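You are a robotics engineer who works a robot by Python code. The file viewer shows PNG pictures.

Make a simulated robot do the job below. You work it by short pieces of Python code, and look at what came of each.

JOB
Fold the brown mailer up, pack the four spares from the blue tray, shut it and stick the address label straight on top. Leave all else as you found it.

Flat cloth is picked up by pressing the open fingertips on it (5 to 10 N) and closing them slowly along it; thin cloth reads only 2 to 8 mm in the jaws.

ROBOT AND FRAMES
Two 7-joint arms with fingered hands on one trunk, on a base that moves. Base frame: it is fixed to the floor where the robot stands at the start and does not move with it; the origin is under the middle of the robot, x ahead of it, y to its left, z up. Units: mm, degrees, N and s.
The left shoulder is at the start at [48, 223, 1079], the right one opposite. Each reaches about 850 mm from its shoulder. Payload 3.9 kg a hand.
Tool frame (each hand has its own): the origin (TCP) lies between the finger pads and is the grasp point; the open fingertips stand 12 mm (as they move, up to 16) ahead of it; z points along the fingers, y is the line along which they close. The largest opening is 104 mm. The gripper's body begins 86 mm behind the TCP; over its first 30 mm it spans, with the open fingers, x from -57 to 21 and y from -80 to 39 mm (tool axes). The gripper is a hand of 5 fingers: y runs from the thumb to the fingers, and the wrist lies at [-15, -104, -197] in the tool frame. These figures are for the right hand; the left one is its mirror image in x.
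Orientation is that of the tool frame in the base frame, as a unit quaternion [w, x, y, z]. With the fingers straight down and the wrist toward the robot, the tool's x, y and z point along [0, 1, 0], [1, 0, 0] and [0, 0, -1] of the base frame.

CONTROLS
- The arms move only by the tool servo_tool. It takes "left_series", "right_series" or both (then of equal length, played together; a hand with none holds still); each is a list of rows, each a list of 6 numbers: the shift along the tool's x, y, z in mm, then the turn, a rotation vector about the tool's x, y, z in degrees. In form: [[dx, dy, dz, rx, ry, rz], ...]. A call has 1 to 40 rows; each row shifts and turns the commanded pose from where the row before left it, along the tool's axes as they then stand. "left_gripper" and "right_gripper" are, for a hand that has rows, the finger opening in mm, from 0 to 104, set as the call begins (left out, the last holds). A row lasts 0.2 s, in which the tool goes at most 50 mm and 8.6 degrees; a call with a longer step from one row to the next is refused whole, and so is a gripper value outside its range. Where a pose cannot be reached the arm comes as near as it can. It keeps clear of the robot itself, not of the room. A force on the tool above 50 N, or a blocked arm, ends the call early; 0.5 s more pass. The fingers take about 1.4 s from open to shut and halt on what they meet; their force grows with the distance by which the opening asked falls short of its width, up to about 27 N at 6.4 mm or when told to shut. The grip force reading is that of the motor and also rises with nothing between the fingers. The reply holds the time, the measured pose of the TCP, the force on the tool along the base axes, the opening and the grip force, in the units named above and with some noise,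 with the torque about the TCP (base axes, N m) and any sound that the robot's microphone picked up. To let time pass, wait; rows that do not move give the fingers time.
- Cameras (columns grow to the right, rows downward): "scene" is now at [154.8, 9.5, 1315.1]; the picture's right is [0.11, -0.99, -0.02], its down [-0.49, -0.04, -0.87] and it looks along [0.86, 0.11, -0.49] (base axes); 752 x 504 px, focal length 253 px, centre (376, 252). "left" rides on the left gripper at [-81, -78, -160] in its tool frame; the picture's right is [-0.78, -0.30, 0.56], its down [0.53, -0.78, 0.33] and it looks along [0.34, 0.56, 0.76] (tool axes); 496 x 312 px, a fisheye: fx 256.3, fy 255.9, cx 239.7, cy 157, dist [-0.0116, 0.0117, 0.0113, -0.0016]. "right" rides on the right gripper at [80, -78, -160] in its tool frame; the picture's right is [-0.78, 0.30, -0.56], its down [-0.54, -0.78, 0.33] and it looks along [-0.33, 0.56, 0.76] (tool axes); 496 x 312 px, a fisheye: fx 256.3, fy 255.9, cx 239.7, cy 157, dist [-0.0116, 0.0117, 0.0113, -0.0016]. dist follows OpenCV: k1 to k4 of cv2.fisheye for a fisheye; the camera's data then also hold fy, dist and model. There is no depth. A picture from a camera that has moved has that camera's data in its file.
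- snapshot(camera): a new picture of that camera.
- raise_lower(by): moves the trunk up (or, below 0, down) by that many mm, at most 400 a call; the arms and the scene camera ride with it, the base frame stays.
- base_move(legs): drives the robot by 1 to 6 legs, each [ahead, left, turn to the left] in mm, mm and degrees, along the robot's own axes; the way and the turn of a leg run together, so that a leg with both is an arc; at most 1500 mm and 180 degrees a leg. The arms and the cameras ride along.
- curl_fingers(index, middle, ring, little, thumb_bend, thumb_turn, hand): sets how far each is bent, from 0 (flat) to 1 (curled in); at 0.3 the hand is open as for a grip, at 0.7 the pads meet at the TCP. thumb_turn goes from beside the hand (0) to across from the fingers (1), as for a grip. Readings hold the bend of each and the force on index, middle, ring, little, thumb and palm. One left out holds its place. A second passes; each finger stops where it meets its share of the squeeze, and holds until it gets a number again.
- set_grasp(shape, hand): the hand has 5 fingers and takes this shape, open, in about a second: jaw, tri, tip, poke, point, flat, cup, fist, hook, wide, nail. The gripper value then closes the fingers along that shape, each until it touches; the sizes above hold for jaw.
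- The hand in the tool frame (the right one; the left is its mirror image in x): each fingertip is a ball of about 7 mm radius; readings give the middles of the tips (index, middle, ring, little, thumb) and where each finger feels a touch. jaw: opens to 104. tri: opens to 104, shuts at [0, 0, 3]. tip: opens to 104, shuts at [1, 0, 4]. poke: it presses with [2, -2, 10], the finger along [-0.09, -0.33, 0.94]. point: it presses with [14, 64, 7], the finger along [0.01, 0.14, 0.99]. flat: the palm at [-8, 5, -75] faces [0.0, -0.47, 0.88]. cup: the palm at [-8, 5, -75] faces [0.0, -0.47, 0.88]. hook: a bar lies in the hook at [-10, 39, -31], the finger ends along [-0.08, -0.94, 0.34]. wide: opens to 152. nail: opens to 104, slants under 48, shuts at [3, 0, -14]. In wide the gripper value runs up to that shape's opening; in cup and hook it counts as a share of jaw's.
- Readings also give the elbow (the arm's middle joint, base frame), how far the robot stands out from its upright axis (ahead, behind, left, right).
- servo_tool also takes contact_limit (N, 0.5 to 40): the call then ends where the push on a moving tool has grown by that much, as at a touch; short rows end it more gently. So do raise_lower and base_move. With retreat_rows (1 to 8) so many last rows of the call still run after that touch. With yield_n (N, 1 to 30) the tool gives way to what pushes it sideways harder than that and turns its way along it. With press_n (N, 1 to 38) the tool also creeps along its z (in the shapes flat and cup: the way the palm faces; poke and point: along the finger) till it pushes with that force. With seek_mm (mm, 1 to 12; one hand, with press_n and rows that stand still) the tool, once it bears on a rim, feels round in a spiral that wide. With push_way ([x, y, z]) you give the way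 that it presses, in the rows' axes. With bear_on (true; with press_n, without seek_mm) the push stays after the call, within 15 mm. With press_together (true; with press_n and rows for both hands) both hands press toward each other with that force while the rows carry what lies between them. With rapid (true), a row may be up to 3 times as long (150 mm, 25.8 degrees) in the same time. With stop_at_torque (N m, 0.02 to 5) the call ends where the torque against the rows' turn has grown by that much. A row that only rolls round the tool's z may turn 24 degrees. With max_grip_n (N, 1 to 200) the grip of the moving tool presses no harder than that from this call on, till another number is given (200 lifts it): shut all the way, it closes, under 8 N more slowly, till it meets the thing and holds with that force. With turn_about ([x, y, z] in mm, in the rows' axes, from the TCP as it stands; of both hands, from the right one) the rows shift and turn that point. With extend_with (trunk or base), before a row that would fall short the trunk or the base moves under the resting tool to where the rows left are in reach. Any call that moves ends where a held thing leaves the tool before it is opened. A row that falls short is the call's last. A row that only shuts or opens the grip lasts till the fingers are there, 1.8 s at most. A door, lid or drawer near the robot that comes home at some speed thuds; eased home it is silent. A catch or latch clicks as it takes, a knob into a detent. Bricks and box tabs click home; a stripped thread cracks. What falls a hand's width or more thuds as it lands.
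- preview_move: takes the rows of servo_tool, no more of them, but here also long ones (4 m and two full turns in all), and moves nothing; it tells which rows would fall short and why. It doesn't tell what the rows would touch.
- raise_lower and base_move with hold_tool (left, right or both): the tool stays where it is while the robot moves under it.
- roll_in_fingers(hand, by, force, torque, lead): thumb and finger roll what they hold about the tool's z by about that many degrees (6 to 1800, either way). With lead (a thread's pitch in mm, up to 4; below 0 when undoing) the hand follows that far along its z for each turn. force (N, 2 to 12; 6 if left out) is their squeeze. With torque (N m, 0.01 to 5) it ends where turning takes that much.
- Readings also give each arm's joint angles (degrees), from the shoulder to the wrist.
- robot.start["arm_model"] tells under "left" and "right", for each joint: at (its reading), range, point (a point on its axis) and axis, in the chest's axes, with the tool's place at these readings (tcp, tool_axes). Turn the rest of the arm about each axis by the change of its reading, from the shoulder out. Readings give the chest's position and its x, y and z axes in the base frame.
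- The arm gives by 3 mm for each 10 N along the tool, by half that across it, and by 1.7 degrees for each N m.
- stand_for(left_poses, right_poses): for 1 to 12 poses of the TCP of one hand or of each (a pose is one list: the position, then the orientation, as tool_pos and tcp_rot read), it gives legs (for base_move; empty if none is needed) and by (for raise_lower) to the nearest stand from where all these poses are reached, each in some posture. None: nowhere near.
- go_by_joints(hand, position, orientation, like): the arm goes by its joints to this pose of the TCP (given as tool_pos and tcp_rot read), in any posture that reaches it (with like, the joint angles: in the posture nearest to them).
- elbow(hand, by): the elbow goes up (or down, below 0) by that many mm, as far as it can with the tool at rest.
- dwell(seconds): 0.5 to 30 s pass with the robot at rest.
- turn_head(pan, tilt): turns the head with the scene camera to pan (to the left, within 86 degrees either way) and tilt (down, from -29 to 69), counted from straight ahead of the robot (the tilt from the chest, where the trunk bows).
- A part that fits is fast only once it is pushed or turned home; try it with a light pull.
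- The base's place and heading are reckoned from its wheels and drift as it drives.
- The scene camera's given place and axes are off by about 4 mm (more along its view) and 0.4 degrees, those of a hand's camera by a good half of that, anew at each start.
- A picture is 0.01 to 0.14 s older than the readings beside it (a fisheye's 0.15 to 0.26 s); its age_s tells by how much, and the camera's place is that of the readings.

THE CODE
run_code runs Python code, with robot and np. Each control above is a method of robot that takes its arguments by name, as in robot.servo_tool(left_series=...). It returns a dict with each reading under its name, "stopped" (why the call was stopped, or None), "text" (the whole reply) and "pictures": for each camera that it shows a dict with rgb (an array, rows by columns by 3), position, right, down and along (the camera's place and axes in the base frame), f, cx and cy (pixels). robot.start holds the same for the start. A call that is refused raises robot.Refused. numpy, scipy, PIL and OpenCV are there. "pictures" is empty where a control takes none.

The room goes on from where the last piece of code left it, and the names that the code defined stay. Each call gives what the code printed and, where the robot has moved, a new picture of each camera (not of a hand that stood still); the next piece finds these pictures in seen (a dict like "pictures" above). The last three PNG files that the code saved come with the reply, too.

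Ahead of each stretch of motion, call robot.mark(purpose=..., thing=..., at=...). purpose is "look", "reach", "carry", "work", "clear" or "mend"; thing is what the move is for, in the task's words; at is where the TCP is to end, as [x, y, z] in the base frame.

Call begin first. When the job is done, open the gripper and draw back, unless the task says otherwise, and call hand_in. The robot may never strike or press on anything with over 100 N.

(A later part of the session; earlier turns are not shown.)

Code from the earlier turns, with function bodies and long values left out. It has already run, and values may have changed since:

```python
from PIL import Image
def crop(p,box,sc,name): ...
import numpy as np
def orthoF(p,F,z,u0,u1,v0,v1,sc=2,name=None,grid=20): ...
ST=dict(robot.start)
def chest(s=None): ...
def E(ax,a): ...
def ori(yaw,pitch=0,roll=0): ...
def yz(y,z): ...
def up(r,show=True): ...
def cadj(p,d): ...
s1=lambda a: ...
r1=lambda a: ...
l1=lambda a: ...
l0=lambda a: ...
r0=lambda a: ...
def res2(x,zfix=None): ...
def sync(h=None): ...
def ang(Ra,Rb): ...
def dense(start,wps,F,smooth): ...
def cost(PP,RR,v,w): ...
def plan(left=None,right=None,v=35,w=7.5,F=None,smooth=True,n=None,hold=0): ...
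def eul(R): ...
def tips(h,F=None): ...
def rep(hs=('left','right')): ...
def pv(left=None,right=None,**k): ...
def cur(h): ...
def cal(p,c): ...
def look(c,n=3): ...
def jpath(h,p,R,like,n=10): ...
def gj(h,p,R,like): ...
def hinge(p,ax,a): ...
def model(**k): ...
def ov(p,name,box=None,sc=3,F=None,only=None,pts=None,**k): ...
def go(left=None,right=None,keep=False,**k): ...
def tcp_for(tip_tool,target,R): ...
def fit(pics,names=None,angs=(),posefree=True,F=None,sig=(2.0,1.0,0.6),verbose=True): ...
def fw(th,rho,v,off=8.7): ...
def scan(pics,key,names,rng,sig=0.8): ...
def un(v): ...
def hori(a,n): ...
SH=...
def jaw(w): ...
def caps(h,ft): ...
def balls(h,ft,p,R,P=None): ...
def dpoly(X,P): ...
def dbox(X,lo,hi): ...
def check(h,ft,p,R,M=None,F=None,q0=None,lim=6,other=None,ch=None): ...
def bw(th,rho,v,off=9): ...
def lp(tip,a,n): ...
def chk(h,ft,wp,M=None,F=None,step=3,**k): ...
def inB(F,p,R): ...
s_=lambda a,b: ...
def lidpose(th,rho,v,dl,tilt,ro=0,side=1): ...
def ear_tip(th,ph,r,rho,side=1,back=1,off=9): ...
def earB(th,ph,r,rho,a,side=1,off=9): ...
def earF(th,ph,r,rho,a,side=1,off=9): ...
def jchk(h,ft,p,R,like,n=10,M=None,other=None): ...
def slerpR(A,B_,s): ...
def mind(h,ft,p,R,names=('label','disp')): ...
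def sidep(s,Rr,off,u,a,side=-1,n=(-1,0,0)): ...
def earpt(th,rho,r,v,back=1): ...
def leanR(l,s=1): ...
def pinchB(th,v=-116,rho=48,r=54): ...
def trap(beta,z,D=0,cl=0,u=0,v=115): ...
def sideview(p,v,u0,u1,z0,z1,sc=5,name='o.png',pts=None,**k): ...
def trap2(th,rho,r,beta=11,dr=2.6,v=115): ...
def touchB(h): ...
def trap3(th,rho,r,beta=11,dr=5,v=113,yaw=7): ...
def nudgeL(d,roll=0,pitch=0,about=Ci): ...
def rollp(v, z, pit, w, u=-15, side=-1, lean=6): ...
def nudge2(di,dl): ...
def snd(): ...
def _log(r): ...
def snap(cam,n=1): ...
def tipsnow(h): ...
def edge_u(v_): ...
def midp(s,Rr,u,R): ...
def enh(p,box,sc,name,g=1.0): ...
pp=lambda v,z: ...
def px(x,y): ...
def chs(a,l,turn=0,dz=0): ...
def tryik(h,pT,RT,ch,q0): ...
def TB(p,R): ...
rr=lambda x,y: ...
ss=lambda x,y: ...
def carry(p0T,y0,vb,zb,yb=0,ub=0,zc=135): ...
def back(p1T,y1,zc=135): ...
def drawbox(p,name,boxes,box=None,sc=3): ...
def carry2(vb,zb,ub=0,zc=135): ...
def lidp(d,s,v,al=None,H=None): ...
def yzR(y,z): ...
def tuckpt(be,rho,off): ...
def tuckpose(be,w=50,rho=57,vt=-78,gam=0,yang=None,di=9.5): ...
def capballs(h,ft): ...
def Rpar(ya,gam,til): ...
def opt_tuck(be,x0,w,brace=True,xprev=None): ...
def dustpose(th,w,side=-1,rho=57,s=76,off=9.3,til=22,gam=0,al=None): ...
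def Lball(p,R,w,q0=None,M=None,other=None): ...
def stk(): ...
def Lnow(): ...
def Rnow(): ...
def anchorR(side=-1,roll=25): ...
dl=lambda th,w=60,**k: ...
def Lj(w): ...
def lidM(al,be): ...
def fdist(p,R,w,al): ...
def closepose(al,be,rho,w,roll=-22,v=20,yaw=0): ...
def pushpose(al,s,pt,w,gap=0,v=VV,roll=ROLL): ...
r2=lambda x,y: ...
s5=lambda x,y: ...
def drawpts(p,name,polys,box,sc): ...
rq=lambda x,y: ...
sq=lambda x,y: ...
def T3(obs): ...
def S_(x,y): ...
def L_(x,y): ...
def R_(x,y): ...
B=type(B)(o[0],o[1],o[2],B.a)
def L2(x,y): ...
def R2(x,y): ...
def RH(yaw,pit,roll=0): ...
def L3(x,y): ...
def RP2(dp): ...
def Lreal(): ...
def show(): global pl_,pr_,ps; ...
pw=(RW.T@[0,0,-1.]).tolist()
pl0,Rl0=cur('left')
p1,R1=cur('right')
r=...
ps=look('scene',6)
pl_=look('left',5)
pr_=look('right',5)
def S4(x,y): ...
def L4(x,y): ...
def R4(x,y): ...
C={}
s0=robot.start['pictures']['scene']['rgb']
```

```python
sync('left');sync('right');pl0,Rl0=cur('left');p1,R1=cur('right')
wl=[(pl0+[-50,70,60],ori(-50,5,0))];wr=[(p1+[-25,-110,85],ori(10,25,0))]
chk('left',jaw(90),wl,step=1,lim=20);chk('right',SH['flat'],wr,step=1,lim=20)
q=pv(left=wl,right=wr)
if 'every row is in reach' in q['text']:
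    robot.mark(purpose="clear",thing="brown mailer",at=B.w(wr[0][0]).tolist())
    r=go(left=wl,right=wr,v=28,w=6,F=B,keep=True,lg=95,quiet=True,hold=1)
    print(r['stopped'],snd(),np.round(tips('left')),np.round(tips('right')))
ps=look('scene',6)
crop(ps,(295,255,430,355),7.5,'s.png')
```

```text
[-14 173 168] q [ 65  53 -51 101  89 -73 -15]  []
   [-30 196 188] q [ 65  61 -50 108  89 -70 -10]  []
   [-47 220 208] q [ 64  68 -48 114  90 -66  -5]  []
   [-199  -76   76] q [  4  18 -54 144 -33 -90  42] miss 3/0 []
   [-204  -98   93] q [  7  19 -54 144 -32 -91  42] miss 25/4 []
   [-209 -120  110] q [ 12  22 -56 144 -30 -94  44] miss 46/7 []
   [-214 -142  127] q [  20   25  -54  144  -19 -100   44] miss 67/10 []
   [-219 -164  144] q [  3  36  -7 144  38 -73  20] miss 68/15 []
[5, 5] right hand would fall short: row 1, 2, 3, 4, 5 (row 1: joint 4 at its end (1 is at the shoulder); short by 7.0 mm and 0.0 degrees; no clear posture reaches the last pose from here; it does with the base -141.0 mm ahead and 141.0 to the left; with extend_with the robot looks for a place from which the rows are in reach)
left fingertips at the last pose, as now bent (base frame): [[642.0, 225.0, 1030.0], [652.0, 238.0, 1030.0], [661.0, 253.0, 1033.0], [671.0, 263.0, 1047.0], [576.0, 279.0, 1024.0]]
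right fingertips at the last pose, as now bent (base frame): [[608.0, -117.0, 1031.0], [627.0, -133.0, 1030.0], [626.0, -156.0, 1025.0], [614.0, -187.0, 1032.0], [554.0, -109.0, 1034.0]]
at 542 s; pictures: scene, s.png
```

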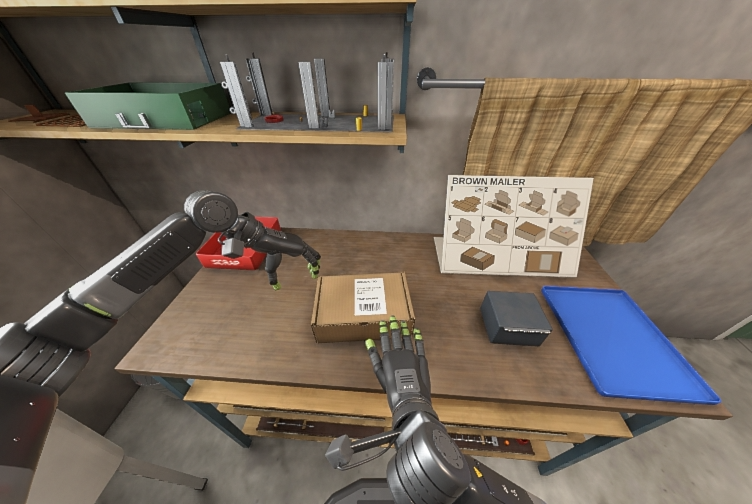

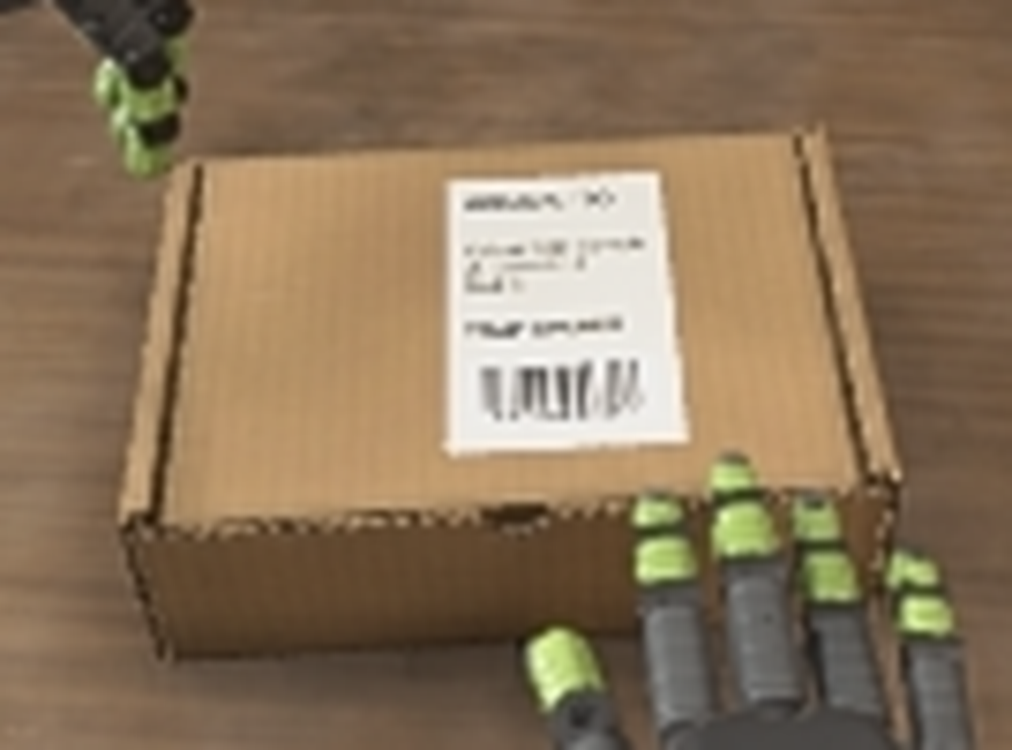

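```python
for wr in ([(np.array([-165,-110,110.]),ori(15,22,0)),(np.array([-100,-250,170.]),ori(35,20,0))],
           [(np.array([-150,-120,110.]),ori(20,22,0)),(np.array([-95,-260,160.]),ori(45,22,0))]):
    print('--');chk('right',SH['flat'],wr,step=1,lim=30)
    q=pv(left=wl,right=wr)
```

```text
--
   [-183  -74   80] q [  8  20 -52 144 -24 -89  40]  []
   [-172  -95  100] q [ 13  24 -44 144  -9 -86  37] miss 15/1 []
   [-161 -119  116] q [ 15  31 -34 144  10 -81  32] miss 18/2 []
   [-149 -144  130] q [ 17  38 -26 144  24 -76  30] miss 11/2 []
   [-137 -169  143] q [ 17  47 -22 144  33 -70  29]  []
   [-125 -195  154] q [ 19  55 -18 140  46 -62  24]  []
   [-112 -222  163] q [ 20  62 -16 134  58 -55  16]  []
   [-100 -250  170] q [ 21  67 -16 128  72 -50   5]  []
[8, 8] right hand would fall short: row 1, 2, 3, 4, 5, 6, 7, 8 (row 1: joint 4 at its end (1 is at the shoulder); short by 4.0 mm and 1.0 degrees; another posture of the arm reaches the last pose; with extend_with the robot looks for a place from which the rows are in reach)
left fingertips at the last pose, as now bent (base frame): [[642.0, 225.0, 1030.0], [652.0, 238.0, 1030.0], [661.0, 253.0, 1033.0], [670.0, 263.0, 1047.0], [576.0, 279.0, 1024.0]]
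right fingertips at the last pose, as now bent (base frame): [[724.0, -143.0, 1050.0], [748.0, -149.0, 1048.0], [757.0, -171.0, 1044.0], [759.0, -204.0, 1053.0], [672.0, -158.0, 1057.0]]
--
   [-178  -74   78] q [  9  21 -51 143 -22 -88  41]  []
   [-163  -96   95] q [ 13  27 -43 144  -5 -83  37] miss 7/0 []
   [-150 -120  110] q [ 15  36 -34 144  13 -75  33] miss 5/1 []
   [-137 -146  123] q [ 17  45 -29 143  26 -67  31]  []
   [-125 -173  135] q [ 19  55 -25 139  41 -57  25]  []
   [-114 -201  145] q [ 21  63 -24 134  56 -48  15]  []
   [-104 -230  154] q [ 24  70 -24 127  74 -41   0]  []
   [ -95 -260  160] q [ 25  72 -23 120  93 -42 -20]  []
[8, 8] right hand would fall short: row 2, 3, 4, 5, 6, 7, 8 (row 2: joint 4 at its end (1 is at the shoulder); short by 30.0 mm and 6.0 degrees; another posture of the arm reaches the last pose; with extend_with the robot looks for a place from which the rows are in reach)
left fingertips at the last pose, as now bent (base frame): [[642.0, 225.0, 1030.0], [652.0, 238.0, 1030.0], [661.0, 253.0, 1033.0], [670.0, 263.0, 1047.0], [576.0, 279.0, 1024.0]]
right fingertips at the last pose, as now bent (base frame): [[717.0, -146.0, 1043.0], [742.0, -148.0, 1041.0], [755.0, -168.0, 1037.0], [762.0, -200.0, 1045.0], [669.0, -170.0, 1048.0]]
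at 542 s; pictures: scene
```

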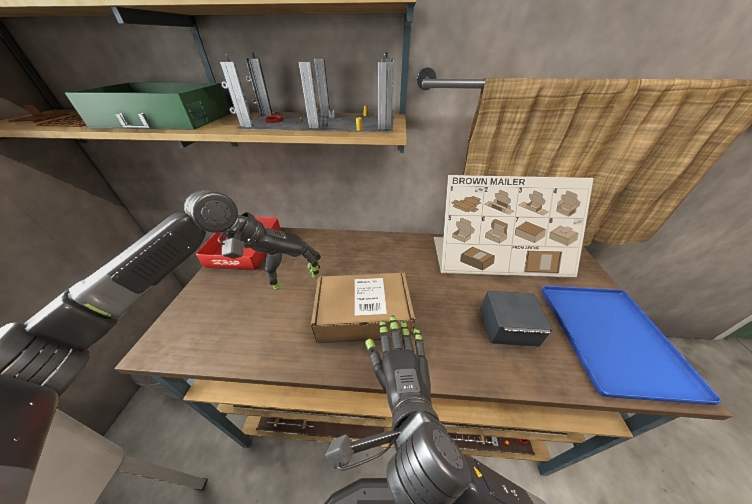

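```python
wt=np.array([-15,-104,-197.]);wz=p1+R1@wt
Rn=ori(-12,52,0);wr=[(wz+[12,0,0]-Rn@wt,Rn)]
chk('right',SH['flat'],wr,step=1,lim=30)
q=pv(left=wl,right=wr)
if 'every row is in reach' in q['text']:
    robot.mark(purpose="clear",thing="brown mailer",at=B.w(wr[0][0]).tolist())
    r=go(left=wl,right=wr,v=28,w=6,F=B,keep=True,lg=95,quiet=True,hold=1)
    print(r['stopped'],snd(),np.round(tips('left')),np.round(tips('right')))
ps=look('scene',6);pl_=look('left',4);pr_=look('right',4)
crop(pl_,(220,0,460,220),4.5,'l.png')
```

```text
[-182  -63   80] q [  3  14 -56 140 -43 -87  44]  []
   [-170  -72  101] q [  0  11 -54 140 -50 -80  42]  []
   [-158  -81  122] q [ -2  10 -52 140 -55 -76  42]  []
   [-146  -91  143] q [ -2   9 -51 139 -61 -72  44]  []
   [-134 -100  164] q [ -1   9 -50 138 -66 -69  47]  []
[5, 5] every row is in reach
left fingertips at the last pose, as now bent (base frame): [[642.0, 225.0, 1030.0], [652.0, 238.0, 1030.0], [661.0, 253.0, 1033.0], [671.0, 263.0, 1047.0], [576.0, 279.0, 1024.0]]
right fingertips at the last pose, as now bent (base frame): [[647.0, -63.0, 1079.0], [659.0, -84.0, 1083.0], [653.0, -106.0, 1074.0], [629.0, -130.0, 1069.0], [604.0, -35.0, 1061.0]]
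None [] [[-19. 174. 208.]
 [ -7. 184. 208.]
 [  7. 195. 213.]
 [ 15. 206. 231.]
 [-84. 262. 200.]] [[ -94.  -96.  257.]
 [ -87. -120.  261.]
 [ -99. -139.  252.]
 [-128. -157.  247.]
 [-128.  -59.  239.]]
at 545 s; pictures: scene, right, left, l.png
```

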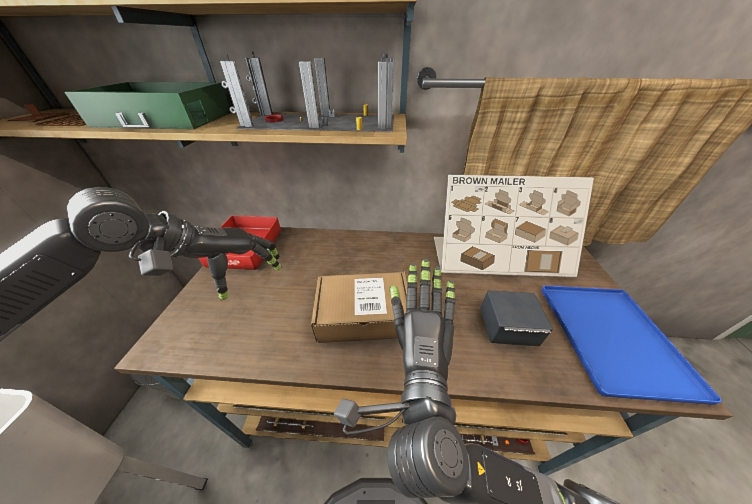

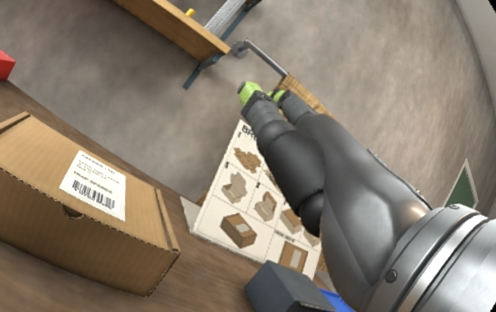

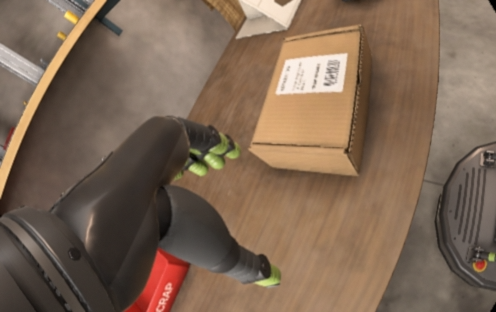

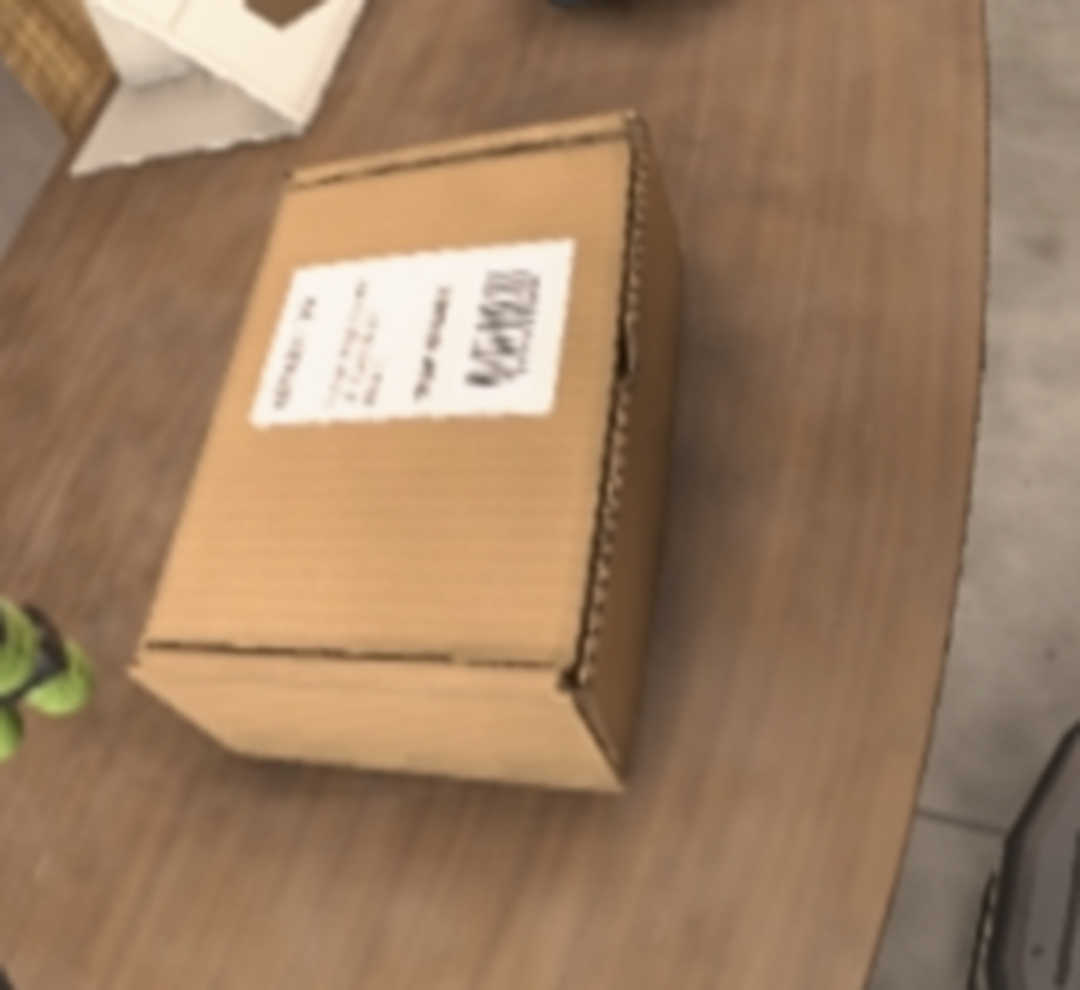

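Request:
hand_in()

```text
Handed in.
```

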